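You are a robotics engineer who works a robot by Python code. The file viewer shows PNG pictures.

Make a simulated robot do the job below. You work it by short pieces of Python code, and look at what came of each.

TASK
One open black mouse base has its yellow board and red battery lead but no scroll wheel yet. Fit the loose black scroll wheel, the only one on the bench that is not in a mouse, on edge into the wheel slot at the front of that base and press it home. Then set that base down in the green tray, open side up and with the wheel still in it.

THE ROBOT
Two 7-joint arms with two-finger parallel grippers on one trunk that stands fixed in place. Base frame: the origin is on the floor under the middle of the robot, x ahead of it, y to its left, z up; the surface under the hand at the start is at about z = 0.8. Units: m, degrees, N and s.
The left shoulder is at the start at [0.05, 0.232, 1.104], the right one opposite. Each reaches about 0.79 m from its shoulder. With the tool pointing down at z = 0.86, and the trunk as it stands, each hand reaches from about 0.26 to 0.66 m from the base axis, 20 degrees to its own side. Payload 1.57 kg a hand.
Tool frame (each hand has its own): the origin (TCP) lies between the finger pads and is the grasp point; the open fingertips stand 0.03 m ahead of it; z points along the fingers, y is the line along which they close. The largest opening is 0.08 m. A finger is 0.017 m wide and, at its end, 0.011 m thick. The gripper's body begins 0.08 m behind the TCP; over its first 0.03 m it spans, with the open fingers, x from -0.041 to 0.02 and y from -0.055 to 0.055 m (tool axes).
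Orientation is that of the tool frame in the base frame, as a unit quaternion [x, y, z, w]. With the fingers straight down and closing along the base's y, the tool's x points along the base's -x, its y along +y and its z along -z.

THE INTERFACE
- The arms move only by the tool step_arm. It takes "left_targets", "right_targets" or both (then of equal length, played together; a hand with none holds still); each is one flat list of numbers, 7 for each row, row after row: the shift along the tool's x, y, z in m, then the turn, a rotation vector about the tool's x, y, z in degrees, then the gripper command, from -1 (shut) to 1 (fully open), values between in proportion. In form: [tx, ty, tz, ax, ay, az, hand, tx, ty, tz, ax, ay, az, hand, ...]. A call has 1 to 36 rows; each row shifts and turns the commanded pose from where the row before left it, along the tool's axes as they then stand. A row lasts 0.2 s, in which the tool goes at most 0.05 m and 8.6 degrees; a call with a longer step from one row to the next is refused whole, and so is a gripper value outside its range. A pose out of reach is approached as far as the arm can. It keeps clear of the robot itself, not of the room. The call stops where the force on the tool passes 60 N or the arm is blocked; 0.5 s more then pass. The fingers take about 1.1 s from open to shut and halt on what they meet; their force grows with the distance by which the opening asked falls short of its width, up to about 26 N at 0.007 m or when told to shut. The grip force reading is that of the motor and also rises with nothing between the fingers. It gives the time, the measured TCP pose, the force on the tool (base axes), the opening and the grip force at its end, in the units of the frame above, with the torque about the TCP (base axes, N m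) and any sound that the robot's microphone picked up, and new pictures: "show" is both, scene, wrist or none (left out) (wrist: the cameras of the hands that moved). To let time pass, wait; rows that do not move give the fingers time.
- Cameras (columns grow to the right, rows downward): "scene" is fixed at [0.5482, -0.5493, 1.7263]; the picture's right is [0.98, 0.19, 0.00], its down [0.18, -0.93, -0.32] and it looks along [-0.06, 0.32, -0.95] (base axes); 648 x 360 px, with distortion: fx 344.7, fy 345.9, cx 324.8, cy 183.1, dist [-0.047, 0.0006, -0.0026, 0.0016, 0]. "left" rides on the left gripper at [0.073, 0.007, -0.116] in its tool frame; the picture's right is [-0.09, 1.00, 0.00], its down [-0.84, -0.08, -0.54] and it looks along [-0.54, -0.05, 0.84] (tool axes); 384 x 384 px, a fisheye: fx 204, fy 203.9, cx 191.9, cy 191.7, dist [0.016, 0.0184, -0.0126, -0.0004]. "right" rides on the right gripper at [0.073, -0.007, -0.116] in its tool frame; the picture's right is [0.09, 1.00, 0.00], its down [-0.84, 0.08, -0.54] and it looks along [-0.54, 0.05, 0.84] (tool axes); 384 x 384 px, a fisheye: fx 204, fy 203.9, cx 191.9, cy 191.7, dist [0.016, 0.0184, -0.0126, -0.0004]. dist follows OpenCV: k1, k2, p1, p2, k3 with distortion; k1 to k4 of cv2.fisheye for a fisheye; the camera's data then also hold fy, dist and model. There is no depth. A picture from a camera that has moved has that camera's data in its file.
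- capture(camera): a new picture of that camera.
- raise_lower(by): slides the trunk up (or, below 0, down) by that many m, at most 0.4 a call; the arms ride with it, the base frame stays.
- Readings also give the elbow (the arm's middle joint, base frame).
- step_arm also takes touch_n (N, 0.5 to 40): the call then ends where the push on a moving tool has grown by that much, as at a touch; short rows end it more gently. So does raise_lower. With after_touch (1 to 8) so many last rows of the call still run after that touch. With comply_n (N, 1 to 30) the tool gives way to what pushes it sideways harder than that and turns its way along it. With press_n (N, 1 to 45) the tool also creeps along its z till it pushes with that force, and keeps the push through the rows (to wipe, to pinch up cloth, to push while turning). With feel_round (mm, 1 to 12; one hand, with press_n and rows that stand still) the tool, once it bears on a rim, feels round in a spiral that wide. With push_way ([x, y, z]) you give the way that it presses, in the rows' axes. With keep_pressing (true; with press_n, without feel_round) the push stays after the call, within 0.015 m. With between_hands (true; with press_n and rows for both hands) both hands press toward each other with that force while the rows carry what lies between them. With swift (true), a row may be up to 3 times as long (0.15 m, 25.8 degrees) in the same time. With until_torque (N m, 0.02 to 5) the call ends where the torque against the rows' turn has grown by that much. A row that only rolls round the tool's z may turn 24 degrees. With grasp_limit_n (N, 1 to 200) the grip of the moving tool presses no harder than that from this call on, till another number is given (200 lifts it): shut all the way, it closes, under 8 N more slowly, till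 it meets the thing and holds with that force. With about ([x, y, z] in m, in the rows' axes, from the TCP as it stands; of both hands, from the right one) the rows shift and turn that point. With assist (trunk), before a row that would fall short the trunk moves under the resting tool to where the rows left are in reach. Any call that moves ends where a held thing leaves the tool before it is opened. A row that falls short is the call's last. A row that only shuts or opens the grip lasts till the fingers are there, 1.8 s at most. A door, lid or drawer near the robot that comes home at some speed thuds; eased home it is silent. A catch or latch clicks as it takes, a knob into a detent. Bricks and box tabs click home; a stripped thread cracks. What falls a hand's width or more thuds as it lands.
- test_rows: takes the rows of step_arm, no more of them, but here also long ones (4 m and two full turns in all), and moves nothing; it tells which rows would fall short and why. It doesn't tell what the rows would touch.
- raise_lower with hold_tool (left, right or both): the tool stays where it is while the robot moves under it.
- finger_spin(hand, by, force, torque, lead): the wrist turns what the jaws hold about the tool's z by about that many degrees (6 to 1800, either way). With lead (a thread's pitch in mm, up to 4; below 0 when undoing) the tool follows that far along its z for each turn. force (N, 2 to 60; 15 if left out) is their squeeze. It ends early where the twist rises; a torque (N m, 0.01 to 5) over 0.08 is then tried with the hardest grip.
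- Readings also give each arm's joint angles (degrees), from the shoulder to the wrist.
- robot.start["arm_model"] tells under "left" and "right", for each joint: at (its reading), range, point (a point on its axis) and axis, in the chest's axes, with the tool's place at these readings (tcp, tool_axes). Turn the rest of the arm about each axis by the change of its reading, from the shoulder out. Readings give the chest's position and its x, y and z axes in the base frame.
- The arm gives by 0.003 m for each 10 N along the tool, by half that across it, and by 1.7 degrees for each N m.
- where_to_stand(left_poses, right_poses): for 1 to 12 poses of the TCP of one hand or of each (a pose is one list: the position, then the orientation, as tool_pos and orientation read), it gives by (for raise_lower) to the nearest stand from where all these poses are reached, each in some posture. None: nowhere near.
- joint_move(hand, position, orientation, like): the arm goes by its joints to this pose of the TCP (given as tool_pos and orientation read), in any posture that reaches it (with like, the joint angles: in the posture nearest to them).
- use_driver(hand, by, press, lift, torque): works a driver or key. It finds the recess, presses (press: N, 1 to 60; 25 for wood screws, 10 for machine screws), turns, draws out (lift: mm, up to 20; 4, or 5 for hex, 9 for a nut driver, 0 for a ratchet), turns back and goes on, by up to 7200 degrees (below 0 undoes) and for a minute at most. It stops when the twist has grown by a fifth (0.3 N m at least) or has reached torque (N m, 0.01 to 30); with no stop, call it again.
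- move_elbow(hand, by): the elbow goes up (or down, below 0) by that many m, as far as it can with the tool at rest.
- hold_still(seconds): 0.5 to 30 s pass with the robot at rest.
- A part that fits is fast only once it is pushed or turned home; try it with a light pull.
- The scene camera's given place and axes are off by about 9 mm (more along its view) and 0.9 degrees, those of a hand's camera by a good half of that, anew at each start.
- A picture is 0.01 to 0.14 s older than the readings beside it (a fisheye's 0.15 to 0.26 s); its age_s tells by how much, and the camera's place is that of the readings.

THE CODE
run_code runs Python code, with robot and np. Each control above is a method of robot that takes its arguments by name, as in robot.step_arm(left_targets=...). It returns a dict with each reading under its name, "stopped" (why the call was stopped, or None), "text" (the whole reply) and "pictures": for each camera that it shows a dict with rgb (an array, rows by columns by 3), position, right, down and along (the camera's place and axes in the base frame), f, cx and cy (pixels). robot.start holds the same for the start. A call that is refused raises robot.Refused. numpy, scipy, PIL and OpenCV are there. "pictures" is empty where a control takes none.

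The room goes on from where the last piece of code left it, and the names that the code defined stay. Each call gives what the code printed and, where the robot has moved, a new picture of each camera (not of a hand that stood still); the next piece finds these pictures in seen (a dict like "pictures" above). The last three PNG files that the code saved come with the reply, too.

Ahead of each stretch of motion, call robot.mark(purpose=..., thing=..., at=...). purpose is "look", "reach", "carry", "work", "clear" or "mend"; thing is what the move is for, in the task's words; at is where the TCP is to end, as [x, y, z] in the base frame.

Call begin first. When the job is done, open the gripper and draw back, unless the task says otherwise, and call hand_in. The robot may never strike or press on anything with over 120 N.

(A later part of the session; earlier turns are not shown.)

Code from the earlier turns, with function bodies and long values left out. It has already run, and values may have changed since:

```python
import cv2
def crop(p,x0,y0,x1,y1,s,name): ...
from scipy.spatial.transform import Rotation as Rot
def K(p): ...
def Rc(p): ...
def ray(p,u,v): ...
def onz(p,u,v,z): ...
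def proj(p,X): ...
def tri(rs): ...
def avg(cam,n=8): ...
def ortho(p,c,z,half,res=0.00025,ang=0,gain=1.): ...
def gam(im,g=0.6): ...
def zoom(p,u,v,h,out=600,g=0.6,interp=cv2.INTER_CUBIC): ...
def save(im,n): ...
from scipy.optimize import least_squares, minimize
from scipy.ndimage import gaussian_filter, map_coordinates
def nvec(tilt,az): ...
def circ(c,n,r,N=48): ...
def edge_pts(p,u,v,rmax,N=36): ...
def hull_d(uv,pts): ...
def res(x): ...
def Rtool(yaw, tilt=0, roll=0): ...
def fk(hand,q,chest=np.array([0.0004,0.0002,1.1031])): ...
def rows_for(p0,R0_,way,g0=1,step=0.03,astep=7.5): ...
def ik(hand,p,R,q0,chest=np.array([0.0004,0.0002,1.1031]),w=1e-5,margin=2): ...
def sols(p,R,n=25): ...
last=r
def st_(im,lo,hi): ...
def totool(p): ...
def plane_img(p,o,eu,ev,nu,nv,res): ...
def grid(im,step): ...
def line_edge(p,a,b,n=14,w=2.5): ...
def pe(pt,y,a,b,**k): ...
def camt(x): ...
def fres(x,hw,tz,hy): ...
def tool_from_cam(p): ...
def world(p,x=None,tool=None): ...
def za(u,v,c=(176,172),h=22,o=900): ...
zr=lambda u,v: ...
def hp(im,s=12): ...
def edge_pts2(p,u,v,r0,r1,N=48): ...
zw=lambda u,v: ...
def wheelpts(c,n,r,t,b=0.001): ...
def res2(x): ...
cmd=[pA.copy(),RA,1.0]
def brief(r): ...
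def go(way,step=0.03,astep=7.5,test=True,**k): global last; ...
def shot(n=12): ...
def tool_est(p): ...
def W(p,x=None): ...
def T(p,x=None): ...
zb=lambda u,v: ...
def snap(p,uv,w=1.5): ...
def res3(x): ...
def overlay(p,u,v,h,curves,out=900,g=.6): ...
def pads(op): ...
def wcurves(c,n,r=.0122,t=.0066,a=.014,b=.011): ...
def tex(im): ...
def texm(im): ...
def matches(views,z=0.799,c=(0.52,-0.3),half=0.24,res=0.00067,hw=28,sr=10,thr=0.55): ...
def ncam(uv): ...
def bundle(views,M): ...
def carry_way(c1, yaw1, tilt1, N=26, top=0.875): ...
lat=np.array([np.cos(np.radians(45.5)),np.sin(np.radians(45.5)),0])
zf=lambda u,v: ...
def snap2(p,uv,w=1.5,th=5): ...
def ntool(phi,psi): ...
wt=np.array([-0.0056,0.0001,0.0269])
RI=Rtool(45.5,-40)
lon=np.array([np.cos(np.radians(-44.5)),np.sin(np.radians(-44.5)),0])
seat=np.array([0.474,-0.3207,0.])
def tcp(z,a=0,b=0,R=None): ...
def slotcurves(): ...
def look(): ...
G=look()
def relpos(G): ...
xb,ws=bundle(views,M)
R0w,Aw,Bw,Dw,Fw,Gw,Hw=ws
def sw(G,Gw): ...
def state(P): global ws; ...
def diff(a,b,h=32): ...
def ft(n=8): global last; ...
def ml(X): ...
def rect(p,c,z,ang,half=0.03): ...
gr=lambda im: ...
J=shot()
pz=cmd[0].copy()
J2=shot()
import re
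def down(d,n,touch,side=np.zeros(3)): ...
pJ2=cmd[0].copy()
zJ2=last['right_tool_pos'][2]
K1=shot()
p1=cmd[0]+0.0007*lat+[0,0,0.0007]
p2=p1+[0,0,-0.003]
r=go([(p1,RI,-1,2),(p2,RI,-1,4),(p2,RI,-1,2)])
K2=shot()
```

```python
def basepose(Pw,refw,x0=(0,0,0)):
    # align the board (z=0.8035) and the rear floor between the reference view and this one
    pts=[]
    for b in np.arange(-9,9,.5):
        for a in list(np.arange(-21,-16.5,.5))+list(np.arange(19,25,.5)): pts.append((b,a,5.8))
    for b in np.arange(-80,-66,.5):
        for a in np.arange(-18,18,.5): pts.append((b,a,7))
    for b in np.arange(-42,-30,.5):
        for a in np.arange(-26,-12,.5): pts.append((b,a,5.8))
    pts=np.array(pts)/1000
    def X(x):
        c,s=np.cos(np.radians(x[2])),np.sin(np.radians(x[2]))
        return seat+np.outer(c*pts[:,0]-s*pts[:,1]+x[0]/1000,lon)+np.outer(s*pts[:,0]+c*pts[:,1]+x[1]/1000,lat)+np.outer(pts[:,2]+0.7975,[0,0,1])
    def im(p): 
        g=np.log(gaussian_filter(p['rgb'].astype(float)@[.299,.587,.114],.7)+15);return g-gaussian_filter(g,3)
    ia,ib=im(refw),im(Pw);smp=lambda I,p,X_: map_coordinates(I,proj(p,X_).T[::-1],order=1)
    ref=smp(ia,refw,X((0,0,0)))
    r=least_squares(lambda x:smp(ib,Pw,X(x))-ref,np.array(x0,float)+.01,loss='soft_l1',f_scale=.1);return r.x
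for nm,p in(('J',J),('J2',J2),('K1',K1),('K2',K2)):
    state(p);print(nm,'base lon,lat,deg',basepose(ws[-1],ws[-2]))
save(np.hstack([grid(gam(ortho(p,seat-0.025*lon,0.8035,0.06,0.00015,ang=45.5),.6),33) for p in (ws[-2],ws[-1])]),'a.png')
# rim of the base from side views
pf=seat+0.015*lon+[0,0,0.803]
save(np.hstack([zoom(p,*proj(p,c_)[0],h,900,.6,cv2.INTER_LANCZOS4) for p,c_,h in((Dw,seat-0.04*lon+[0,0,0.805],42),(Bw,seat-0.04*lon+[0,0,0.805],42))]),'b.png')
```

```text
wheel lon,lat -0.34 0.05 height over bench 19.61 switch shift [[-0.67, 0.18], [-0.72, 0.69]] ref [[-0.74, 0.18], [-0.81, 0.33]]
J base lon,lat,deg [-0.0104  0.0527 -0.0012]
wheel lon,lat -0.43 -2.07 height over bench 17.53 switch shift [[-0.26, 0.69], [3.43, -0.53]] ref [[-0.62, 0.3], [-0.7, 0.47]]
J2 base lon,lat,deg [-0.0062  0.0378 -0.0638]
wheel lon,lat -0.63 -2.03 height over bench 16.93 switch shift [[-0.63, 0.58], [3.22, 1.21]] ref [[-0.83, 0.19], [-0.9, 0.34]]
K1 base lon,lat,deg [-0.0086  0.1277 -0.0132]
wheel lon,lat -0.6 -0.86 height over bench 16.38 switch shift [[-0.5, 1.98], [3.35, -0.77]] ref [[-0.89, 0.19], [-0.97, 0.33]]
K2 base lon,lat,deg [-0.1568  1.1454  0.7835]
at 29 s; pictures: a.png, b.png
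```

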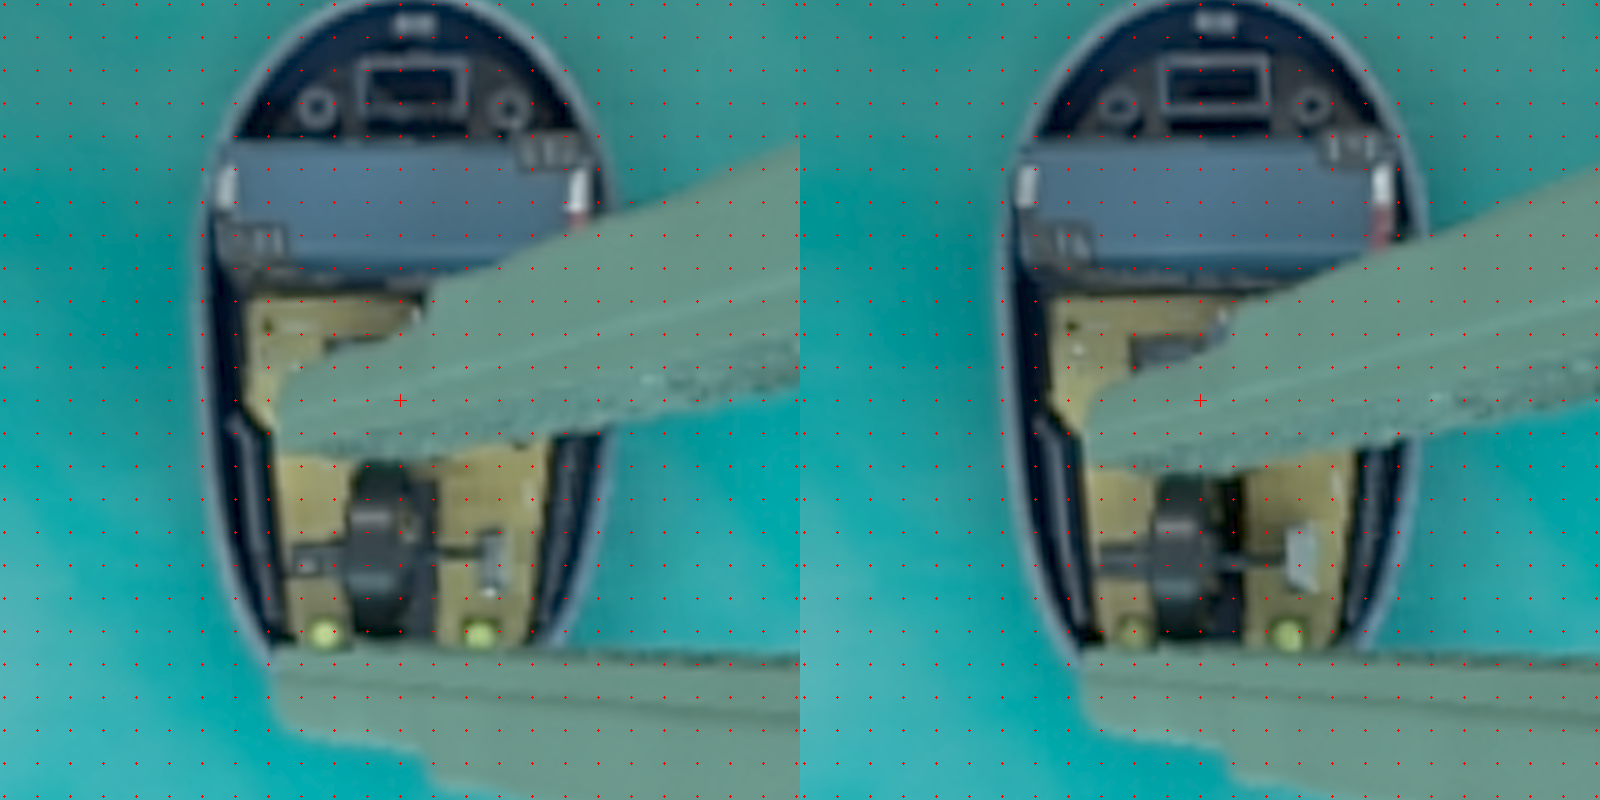

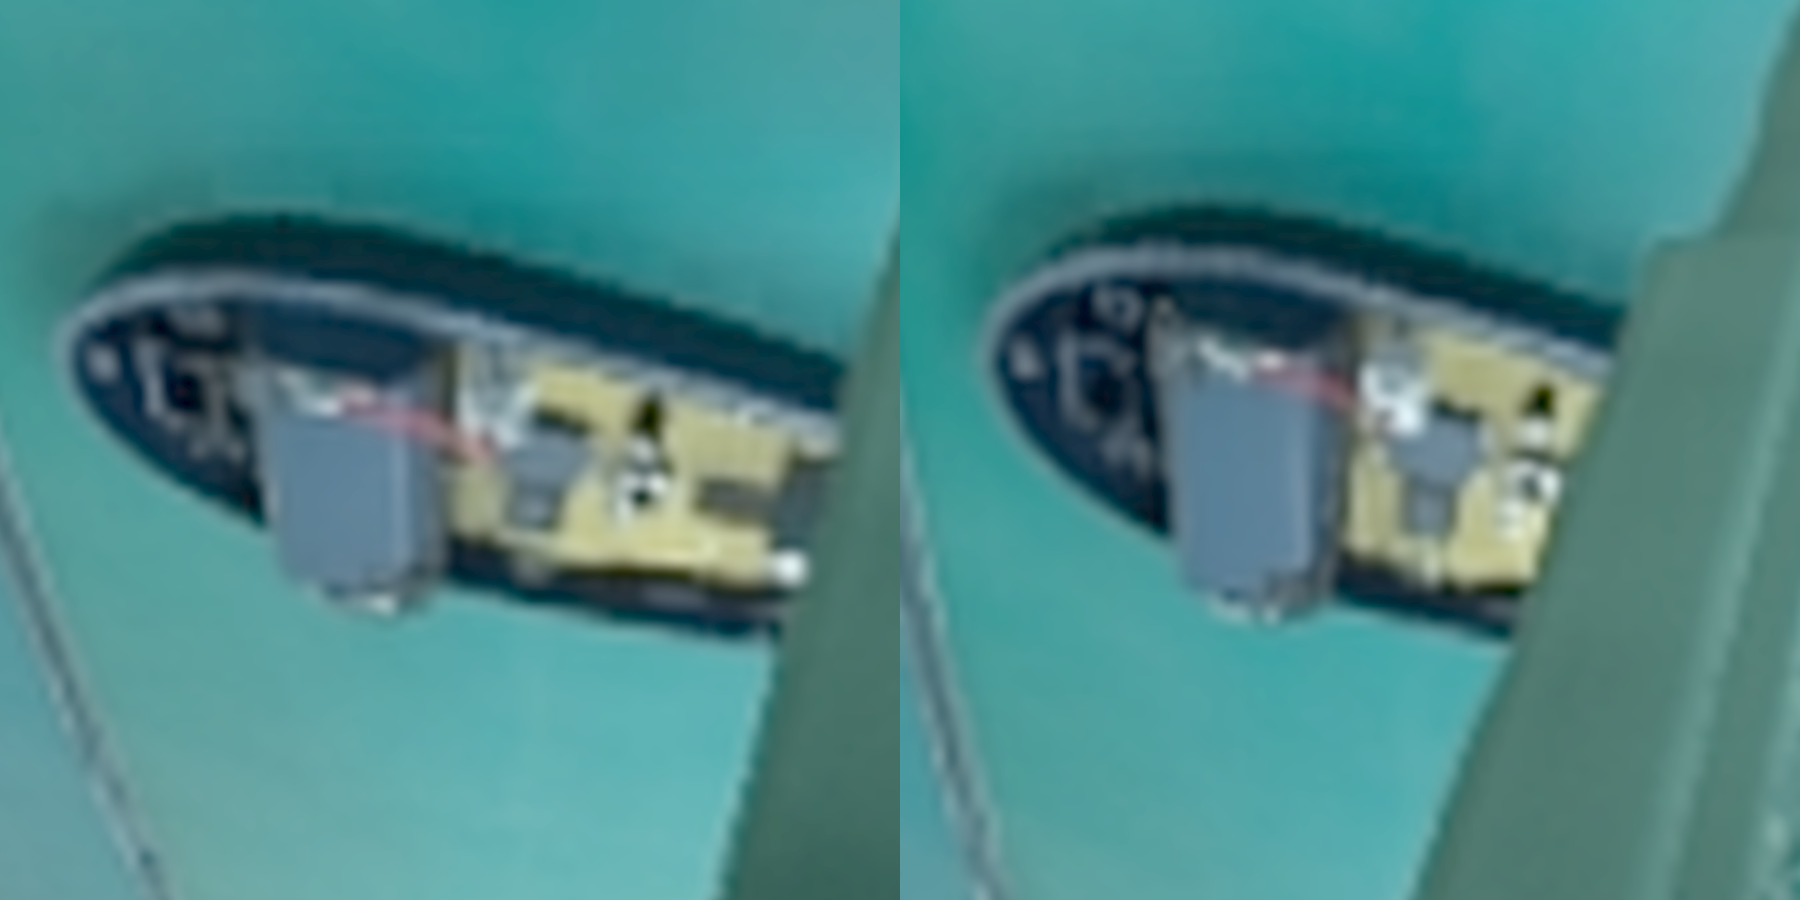

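```python
cc=cmd[0]+RI.apply(wt)   # commanded wheel centre
RP=Rot.from_rotvec(np.radians(0.8)*np.array([0,0,1.]))*Rot.from_rotvec(-lat*np.radians(8))*RI
RM=RI*Rot.from_rotvec((RI.inv()*RP).as_rotvec()/2)
c1=cc+[0,0,0.0022]+0.0001*lat;c2=cc+0.0002*lat+[0,0,-0.0018]
r=go([(c1-RM.apply(wt),RM,-1,2),(c1-RP.apply(wt),RP,-1,2),(c2-RP.apply(wt),RP,-1,5),(c2-RP.apply(wt),RP,-1,2)])
ft(5)
K3=shot();state(K3);print(basepose(ws[-1],ws[-2],(0,1.1,.8)));diff(K2,K3,28)
```

```text
stopped: None | pos [ 0.4783 -0.3092  0.8396] d_cmd(mm) [-1.241  -0.3782  6.7154] rot err [-0.31  0.33 -0.32]
clock: 31.7
right_contact_force: [-1.3, 0.3, 8.9]
right_mean force: [-1.29, 0.38, 8.62]
right_wrist_torque: [-0.09, 0.09, -0.05]
right_opening: 0.024
right_finger_force: 16.9
right_joint angles: [91.7, 22.4, -118.9, 60.4, -87.9, 105.1, 172.1]
right_elbow: [0.3276, -0.3283, 1.1075]
right joints allow a turn about the tool's z of: [0.0, -340.0]
chest position: [-0.0008, -0.0004, 1.1066]
clock 33.2 F lon,lat,z -1.5358805544804466 0.6498237625455352 9.459999999999999 T [-0.064  0.13  -0.046] sd [0.0287 0.0089 0.0215] [1.0911 1.5279 1.0538] contact lat mm -3.1506421353134937 lon mm -4.616672167105989
cam-derived d_cmd [-0.0458  0.6399  5.5715] [-0.29  0.16 -0.28]
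wheel lon,lat -1.33 -0.62 height over bench 16.56 switch shift [[-1.29, 1.97], [3.74, -1.11]] ref [[-0.71, 0.3], [-0.76, 0.46]]
[-0.1686  1.3886  0.7547]
at 33 s; pictures: scene, right, a.png
```

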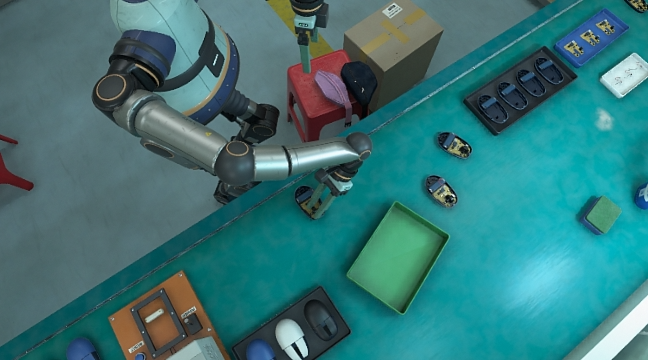

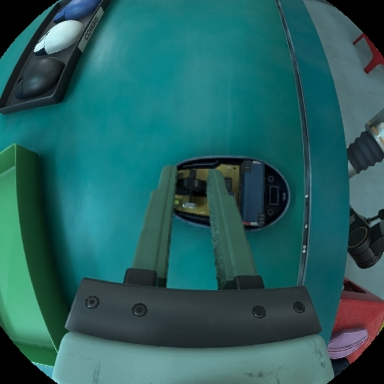

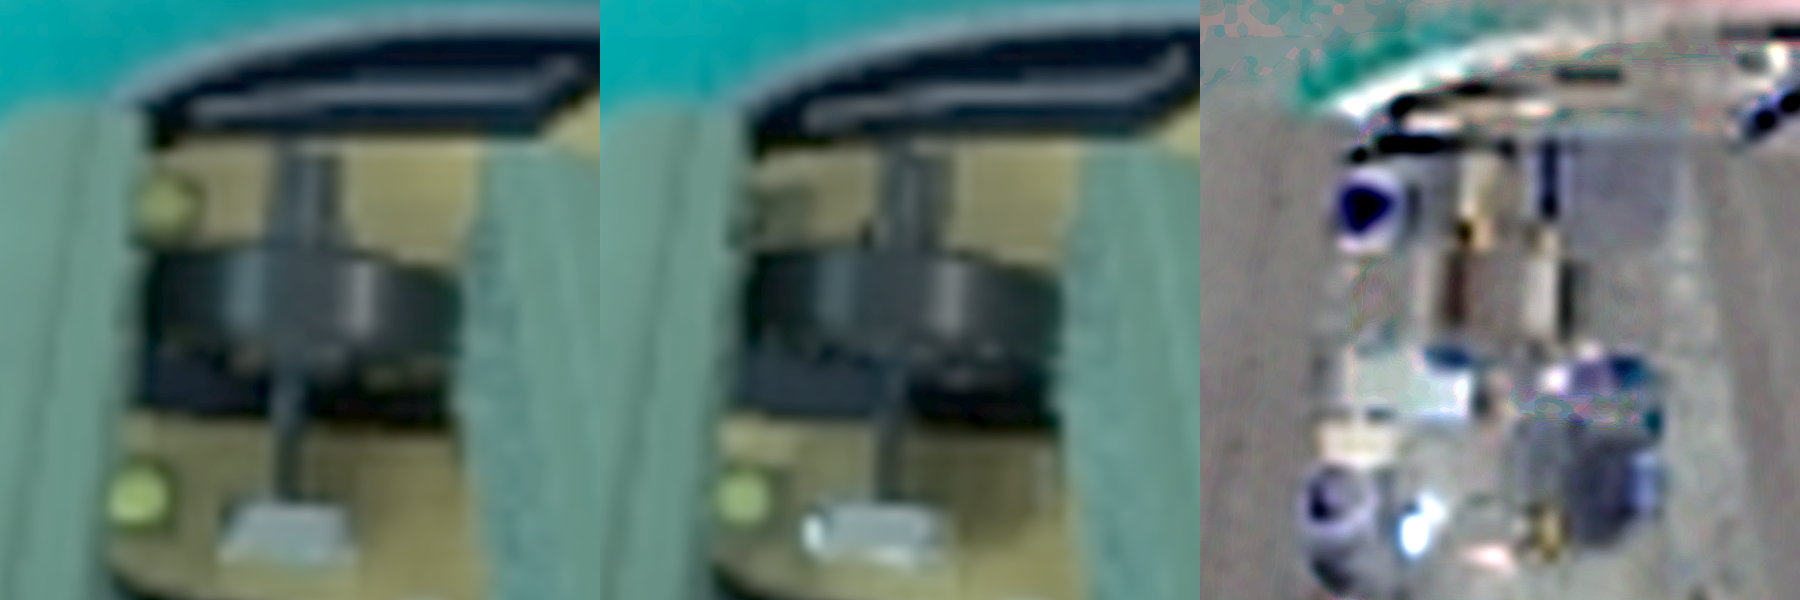

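```python
robot.mark(purpose="work",thing="press the scroll wheel home",at=(cmd[0]+[0,0,0.004]).tolist())
pK3=cmd[0].copy()
r=go([(pK3+[0,0,-0.005]+0.0005*lon,RP,-1,5),(pK3+[0,0,-0.005]+0.0005*lon,RP,-1,3)])
K4=shot();state(K4);print(basepose(ws[-1],ws[-2],(0,1.1,.8)));diff(K3,K4,28)
```

```text
stopped: None | pos [ 0.4795 -0.3103  0.8351] d_cmd(mm) [-0.3977 -1.1277  7.2154] rot err [-0.25  0.65 -0.16]
clock: 35.1
right_contact_force: [-2.1, -0.6, 13.5]
right_mean force: [-2.35, -0.48, 14.72]
right_wrist_torque: [0.0, 0.33, 0.0]
right_opening: 0.024
right_finger_force: 17.1
right_joint angles: [91.1, 21.9, -118.9, 59.1, -87.9, 105.1, 171.2]
right_elbow: [0.3297, -0.3244, 1.1032]
right joints allow a turn about the tool's z of: [0.0, -340.0]
chest position: [-0.0011, -0.0003, 1.1066]
cam-derived d_cmd [ 0.4865 -0.1582  7.4987] [-0.23  0.72 -0.27]
wheel lon,lat -0.74 -0.47 height over bench 13.85 switch shift [[-0.9, 2.96], [0.99, 2.76]] ref [[-0.59, 0.35], [-0.63, 0.51]]
[-0.2538  1.5161  0.8588]
at 35 s; pictures: scene, a.png
```

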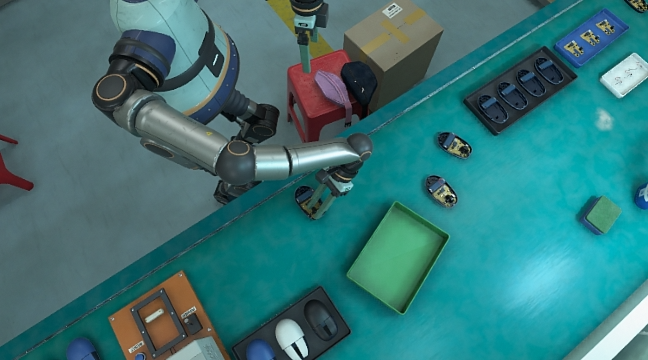

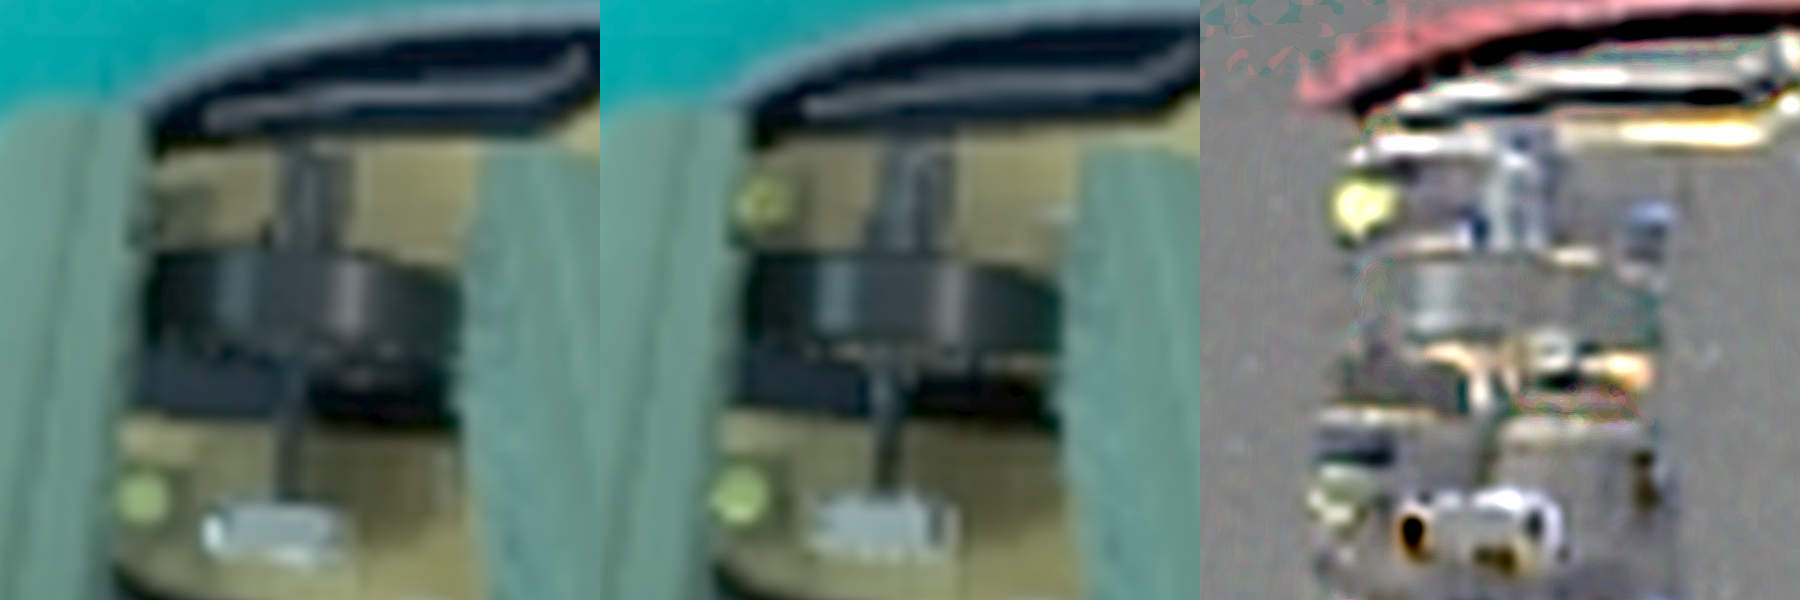

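```python
print(last['text']);print(last.keys())
K4=shot(30)
save(np.hstack([st_(zoom(p,191,184,22,900,.8,cv2.INTER_LANCZOS4),0,150) for p in(K3,K4)]),'a.png')
L1=avg('left',40)
save(np.hstack([zoom(L1,137,261,10,900,.8,cv2.INTER_LANCZOS4),zoom(L1,186,264,10,900,.8,cv2.INTER_LANCZOS4)]),'b.png')
S1=avg('scene',12)
save(np.hstack([zoom(S1,312,204,22,900),zoom(L1,66,152,24,900)]),'c.png')
```

```text
clock: 35.1
left_tool_pos: [0.4105, -0.0086, 1.085]
left_orientation: [-0.001, 1.0, -0.001, 0.001]
left_contact_force: [-0.4, -0.2, 0.1]
left_mean force: [0.05, 0.13, -0.01]
left_wrist_torque: [-0.02, 0.01, -0.01]
left_opening: 0.08
left_finger_force: 0.0
left_joint angles: [111.3, 7.5, -81.3, 78.7, 109.1, -104.7, 75.5]
left_elbow: [0.326, 0.2504, 1.2168]
right_tool_pos: [0.4795, -0.3103, 0.8351]
right_orientation: [-0.346, 0.87, -0.194, -0.294]
right_contact_force: [-2.1, -0.6, 13.5]
right_mean force: [-2.35, -0.48, 14.72]
right_wrist_torque: [0.0, 0.33, 0.0]
right_opening: 0.024
right_finger_force: 17.1
right_joint angles: [91.1, 21.9, -118.9, 59.1, -87.9, 105.1, 171.2]
right_elbow: [0.3297, -0.3244, 1.1032]
right joints allow a turn about the tool's z of: [0.0, -340.0]
trunk travel left (down, up): [-0.275, 0.168]
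chest position: [-0.0011, -0.0003, 1.1066]
chest axes: [[1.0, 0.0, 0.0013], [0.0, 1.0, -0.0007], [-0.0013, 0.0007, 1.0]]
dict_keys(['stopped', 'text', 'clock', 'left_tool_pos', 'left_orientation', 'left_contact_force', 'left_mean force', 'left_wrist_torque', 'left_opening', 'left_finger_force', 'left_joint angles', 'left_elbow', 'right_tool_pos', 'right_orientation', 'right_contact_force', 'right_mean force', 'right_wrist_torque', 'right_opening', 'right_finger_force', 'right_joint angles', 'right_elbow', "right joints allow a turn about the tool's z of", 'trunk travel left (down, up)', 'chest position', 'chest axes', 'pictures'])
cam-derived d_cmd [ 0.4865 -0.1582  7.4987] [-0.23  0.72 -0.27]
at 35 s; pictures: a.png, b.png, c.png
```

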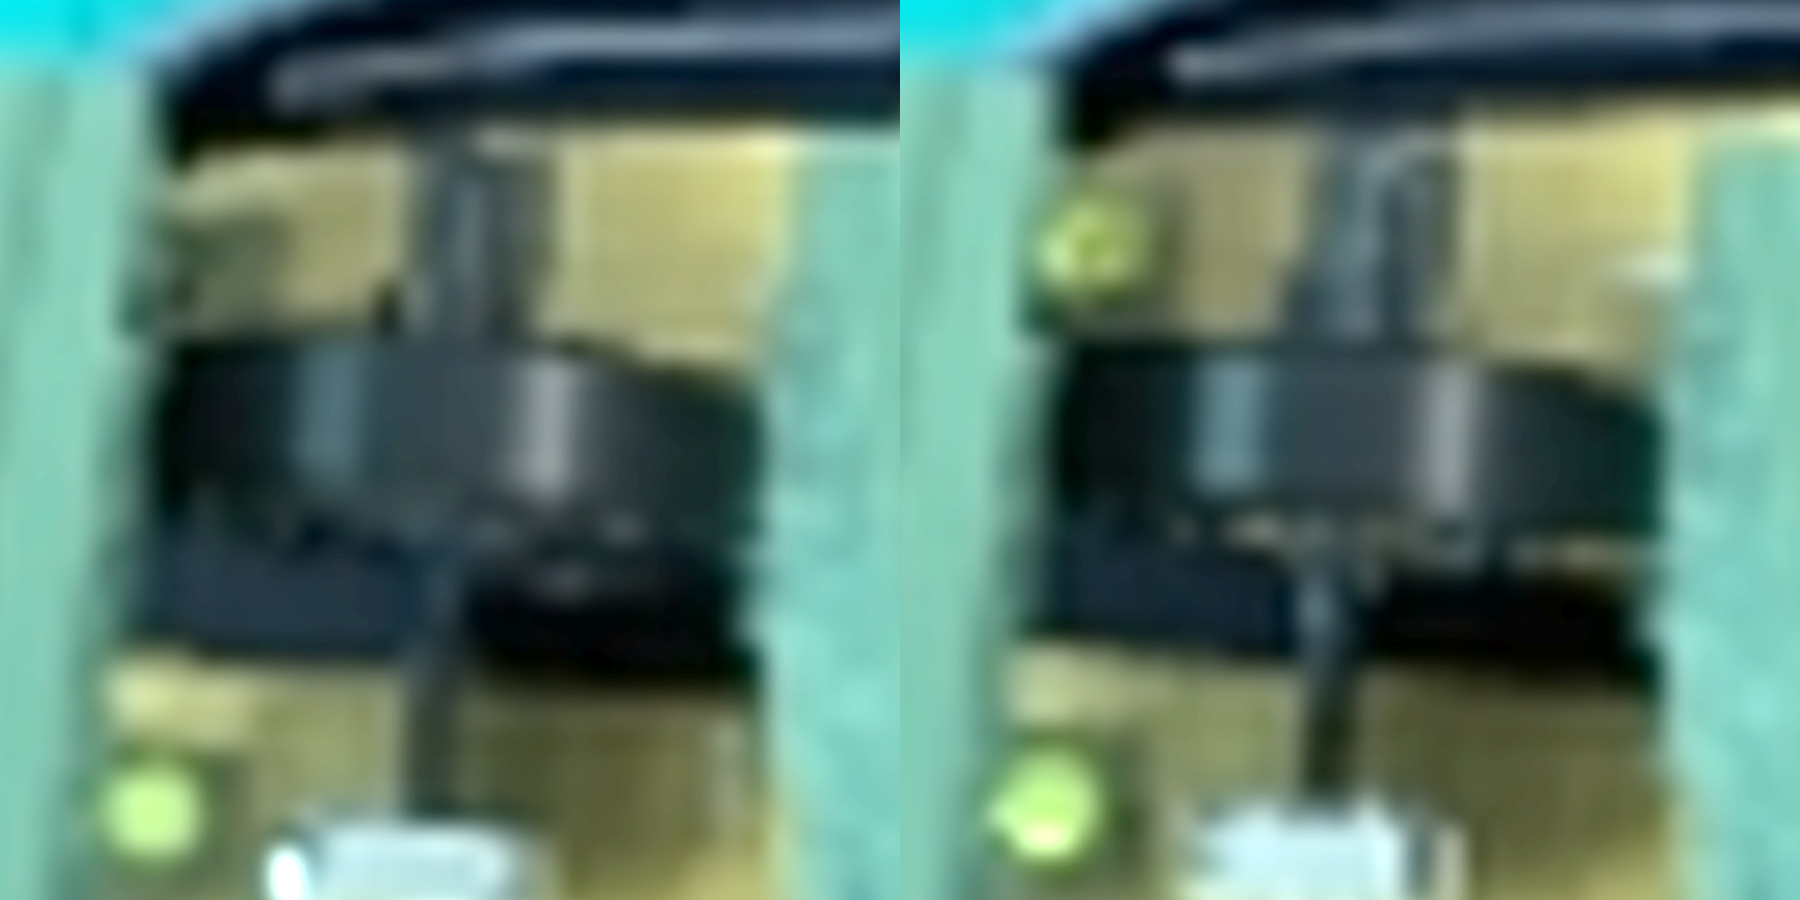

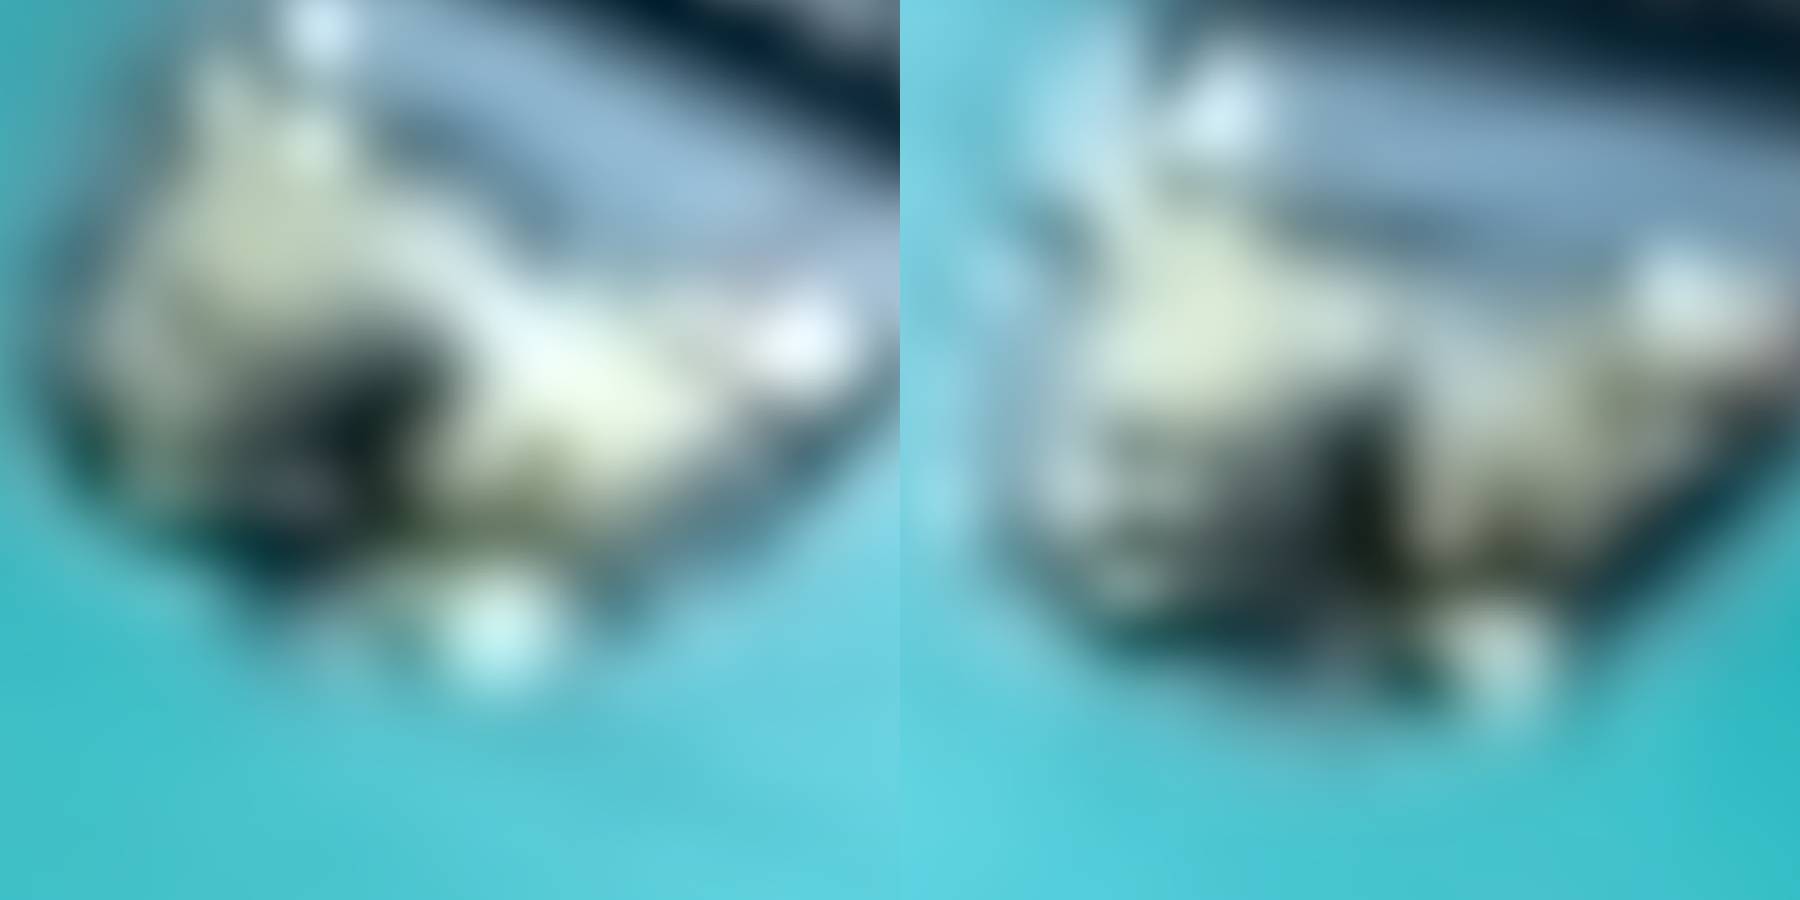

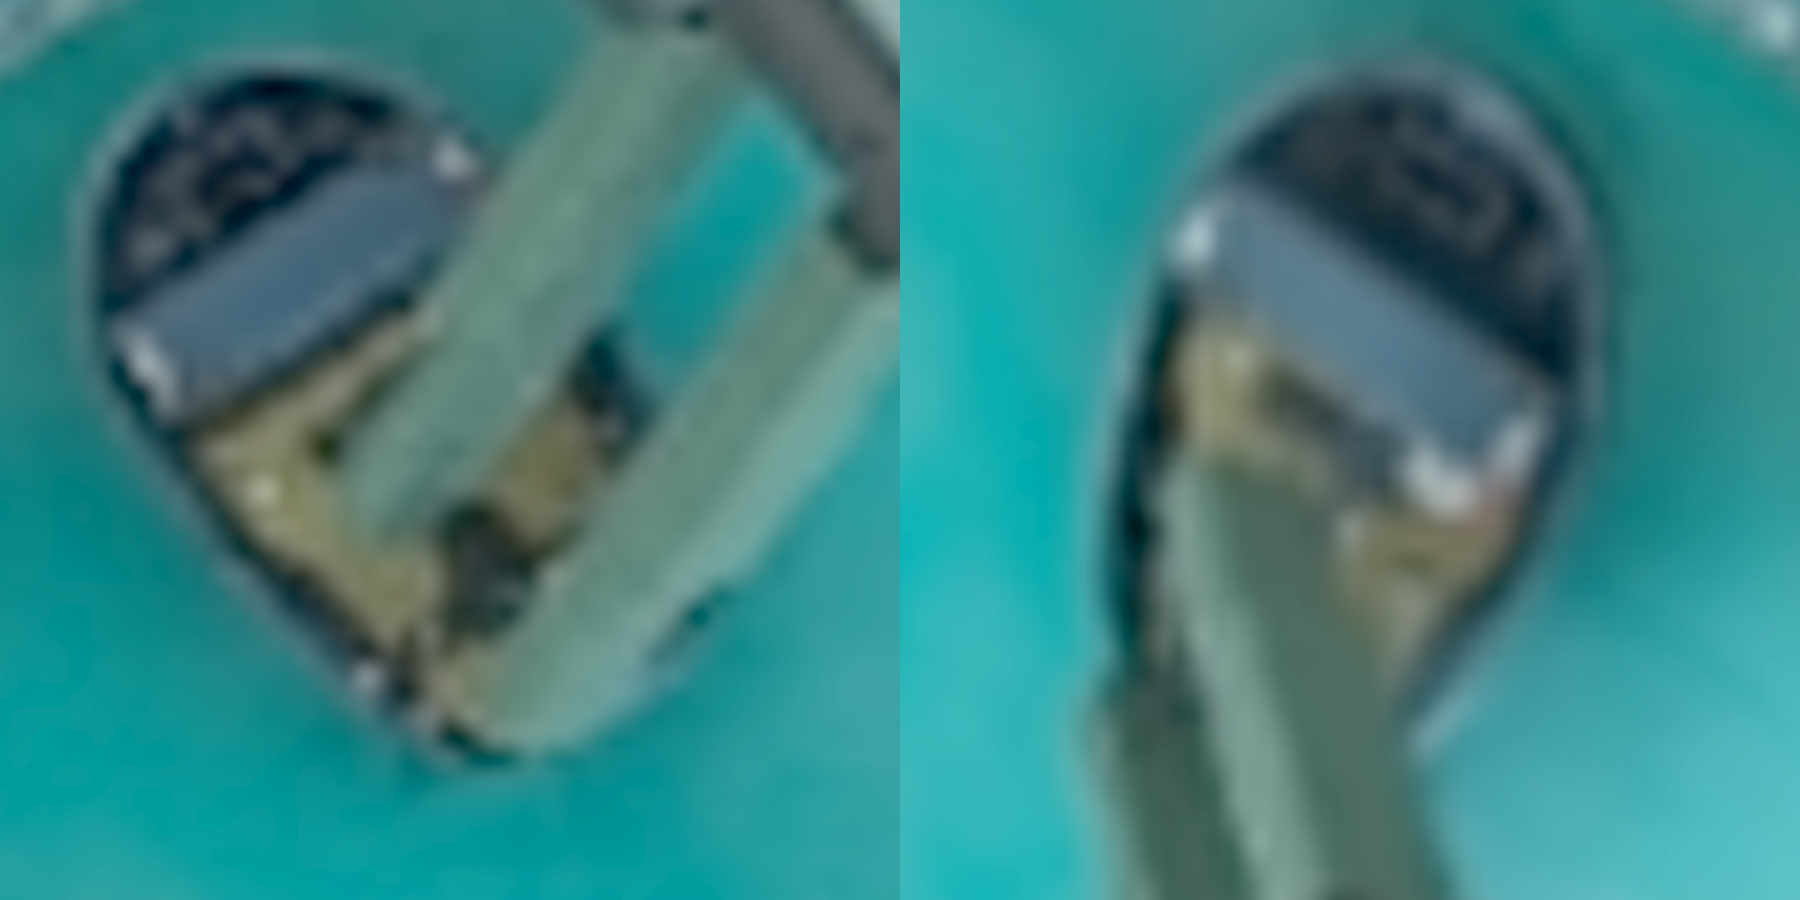

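```python
pK4=cmd[0].copy()
robot.mark(purpose="work",thing="check the scroll wheel with a light pull",at=(pK4+[0,0,0.011]).tolist())
p1=pK4+[0,0,0.0108]
r=go([(pK4+[0,0,0.008],RP,-1,2),(p1,RP,-1,3),(p1,RP,-1,3)])
K5=shot();state(K5);print(basepose(ws[-1],ws[-2],(0,1.1,.8)));diff(K4,K5,28)
save(np.hstack([zoom(p,215,190,75,900,.7,cv2.INTER_LANCZOS4) for p in(K4,K5)]),'b.png')
```

```text
stopped: None | pos [ 0.4804 -0.3095  0.84  ] d_cmd(mm) [ 0.5023 -0.3277  1.3154] rot err [-0.03  0.12 -0.08]
clock: 36.8
right_contact_force: [0.1, 0.1, -0.5]
right_mean force: [-0.29, 0.3, 0.18]
right_wrist_torque: [0.03, -0.01, 0.04]
right_opening: 0.024
right_finger_force: 16.0
right_joint angles: [91.9, 22.6, -118.8, 60.6, -87.9, 105.1, 171.9]
right_elbow: [0.3294, -0.3306, 1.1061]
right joints allow a turn about the tool's z of: [0.0, -340.0]
chest position: [0.0004, -0.0005, 1.1053]
cam-derived d_cmd [ 1.4081 -0.784   0.3591] [-0.02  0.06 -0.11]
wheel lon,lat 0.21 -0.24 height over bench 17.86 switch shift [[0.65, 3.02], [-2.2, -1.27]] ref [[-0.7, 0.34], [-0.75, 0.5]]
[1.0067 1.6281 0.6553]
at 37 s; pictures: scene, right, a.png, b.png
```

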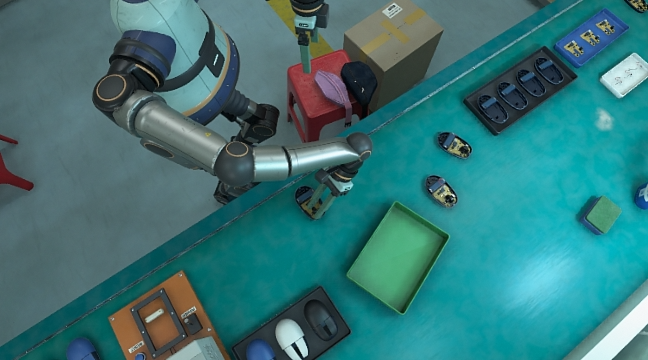

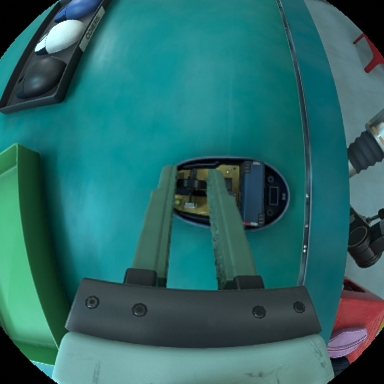

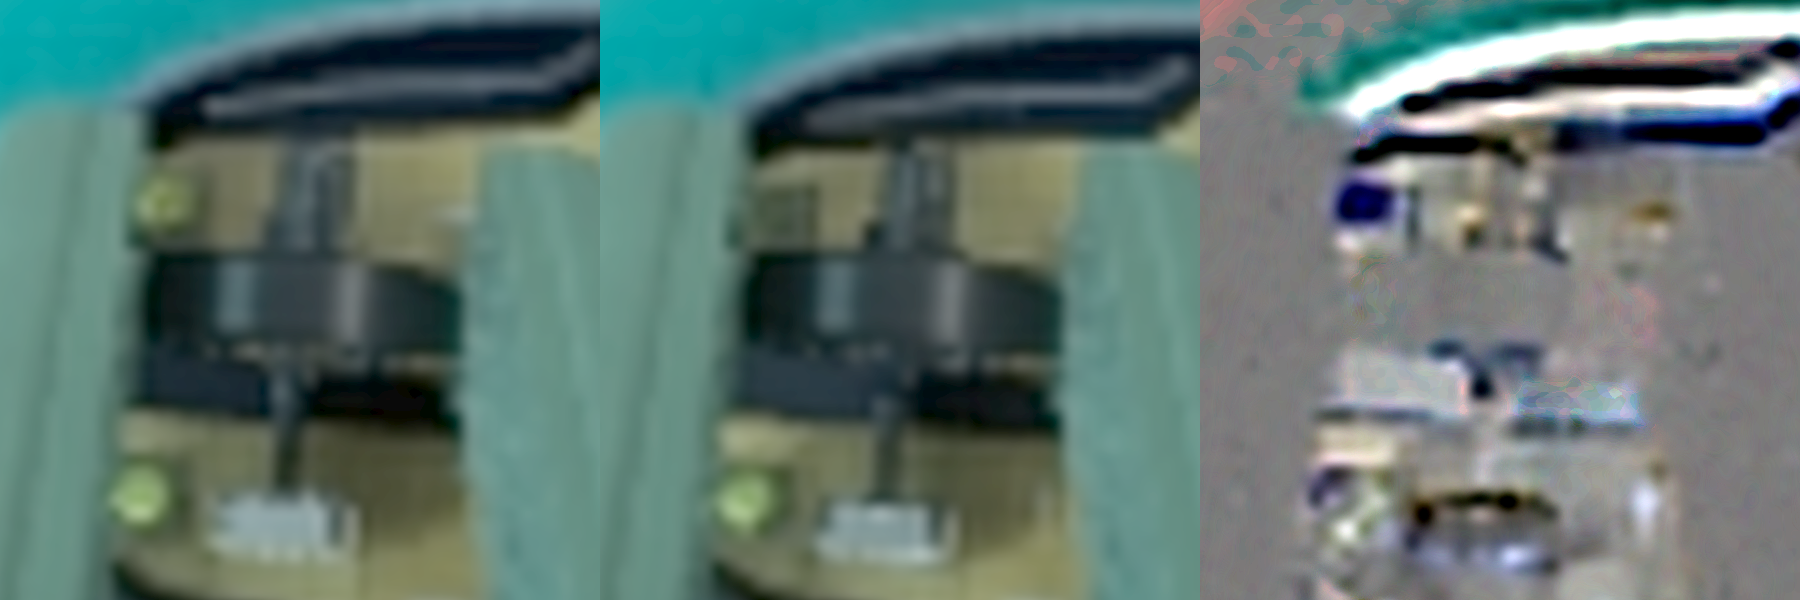

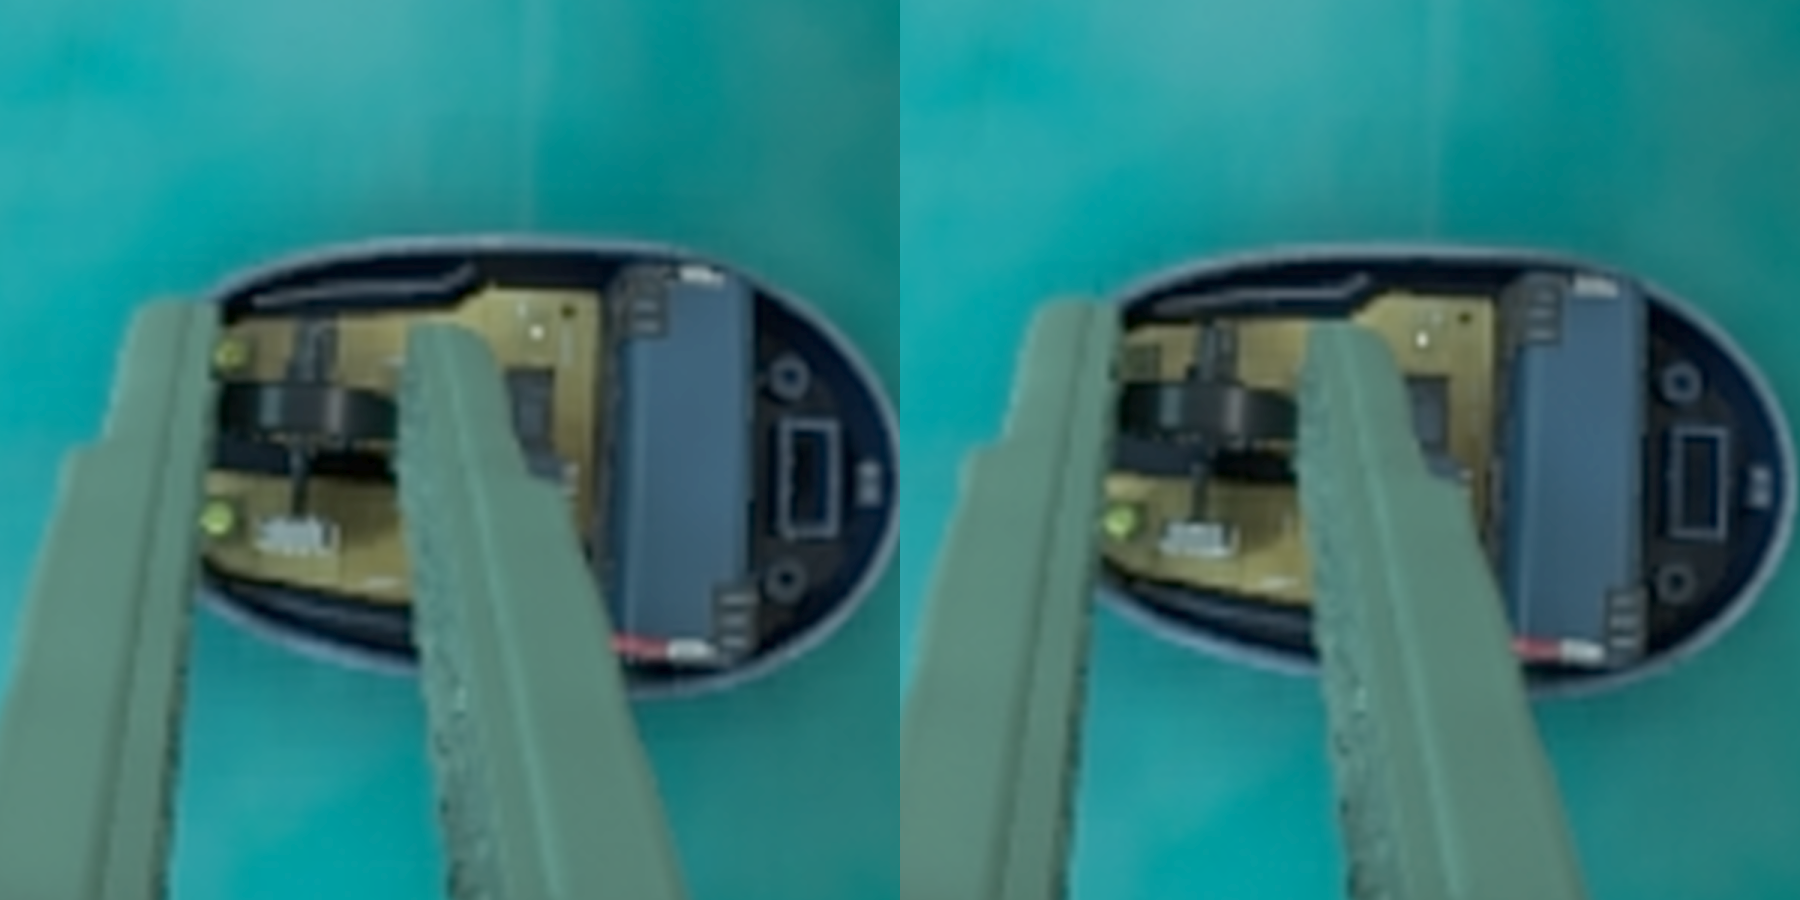

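```python
pL0=np.array([0.412,-0.0099,1.0848]);RL0=Rot.from_quat([-0.001,1,0,0])
tg=np.array([0.868,-0.067,0.812]);shL=np.array([0.05,0.232,1.104])
for yaw,t,wz,rad in((-22,65,1.07,0.565),(-22,68,1.07,0.572),(-22,60,1.05,0.57),(160,-50,1.02,0.565),(-200,-50,1.02,0.565)):
    RL=Rtool(yaw,t);d=(tg-shL)[:2];d/=np.linalg.norm(d);wr=np.r_[shL[:2]+d*rad,wz];pL=wr+RL.apply([0,0,0.21]);cam=pL+RL.apply([0.073,0.007,-0.116]);v=tg-cam
    print(yaw,t,pL,'dist',np.linalg.norm(v),'elev',np.degrees(np.arcsin(-v[2]/np.linalg.norm(v))),'off axis',np.degrees(np.arccos(v@RL.apply([-.54,-.05,.84])/np.linalg.norm(v))))
    print('  ',robot.test_rows(left_targets=rows_for(pL0,RL0,[(pL,RL,1)]))['text'])
```

```text
-22 65 [ 0.7571 -0.0333  0.9813] dist 0.2938722871704056 elev 31.17256797814011 off axis 39.064019116288996
   every row is in reach
-22 68 [ 0.7678 -0.0373  0.9913] dist 0.284896601953566 elev 32.98483376832677 off axis 43.85326965292767
   every row is in reach
-22 60 [ 0.754  -0.0318  0.945 ] dist 0.28600793990093654 elev 26.536723268369627 off axis 29.485358757201144
   every row is in reach
160 -50 [ 0.7318 -0.017   0.885 ] dist 0.2764502947019041 elev 47.40151640824276 off axis 25.360508007756334
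   every row is in reach
-200 -50 [ 0.7318 -0.017   0.885 ] dist 0.27645029470190413 elev 47.401516408242756 off axis 25.360508007756348
   every row is in reach
at 37 s; pictures: scene
```

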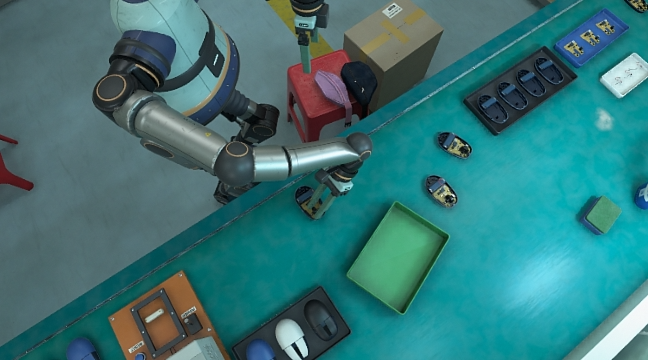

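```python
RL=Rtool(-22,68);pL=np.array([0.7678,-0.0373,0.9913])
lrows=rows_for(pL0,RL0,[(pL,RL,1,12)])
cc=cmd[0]+RP.apply(wt);RI2=Rtool(46.2,-40);cup=cc+[0,0,0.014]
way=[(cmd[0]+[0,0,0.006],RP,-1,2),(cup-RI2.apply(wt),RI2,-1,4),(cup-RI2.apply(wt),RI2,-1,6)]
rrows=rows_for(cmd[0],cmd[1],way,-1)
print(robot.test_rows(left_targets=lrows,right_targets=rrows)['text'])
robot.mark(purpose="look",thing="scroll wheel in a finished mouse base",at=pL.tolist())
r=robot.step_arm(left_targets=lrows,right_targets=rrows);last=r;cmd[:]=[way[-1][0],RI2,-1];brief(r);print(r['left_tool_pos'])
L2=avg('left',30)
q=proj(L2,[tg,[0.836,-0.224,0.812]]);print(q)
save(np.hstack([zoom(L2,*q[0],22,900,.7,cv2.INTER_LANCZOS4),zoom(L2,*q[1],20,900,.7,cv2.INTER_LANCZOS4)])[::-1,::-1],'a.png')
N1=shot(24);state(N1);print(basepose(ws[-1],ws[-2],(1,1.6,.7)))
save(np.hstack([st_(zoom(p,191,186,26,900,.8,cv2.INTER_LANCZOS4),0,170) for p in(G,N1)]),'b.png')
```

```text
every row is in reach
stopped: None | pos [ 0.4842 -0.3116  0.8548] d_cmd(mm) [ 1.8498 -0.0837  1.8938] rot err [0.14 0.12 0.1 ]
clock: 39.7
right_contact_force: [0.7, 0.3, 0.0]
right_wrist_torque: [0.02, 0.01, 0.01]
right_opening: 0.024
right_finger_force: 16.6
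right_joint angles: [91.8, 22.4, -116.8, 54.3, -84.3, 108.3, 162.3]
right_elbow: [0.331, -0.3257, 1.1066]
left joints allow a turn about the tool's z of: [220.0, -180.0]
right joints allow a turn about the tool's z of: [10.0, -330.0]
chest position: [-0.0002, 0.0003, 1.1076]
[0.7666, -0.0366, 0.9887]
[[190.0362  35.0632]
 [ 86.666   66.2511]]
cam-derived d_cmd [ 0.7111 -1.6533  0.0741] [0.12 0.02 0.  ]
wheel lon,lat 0.65 -0.66 height over bench 31.7 switch shift [[1.53, 2.51], [0.41, 1.58]] ref [[-0.67, 0.66], [-0.72, 0.84]]
[0.8522 1.41   0.242 ]
at 40 s; pictures: scene, right, left, a.png, b.png
```

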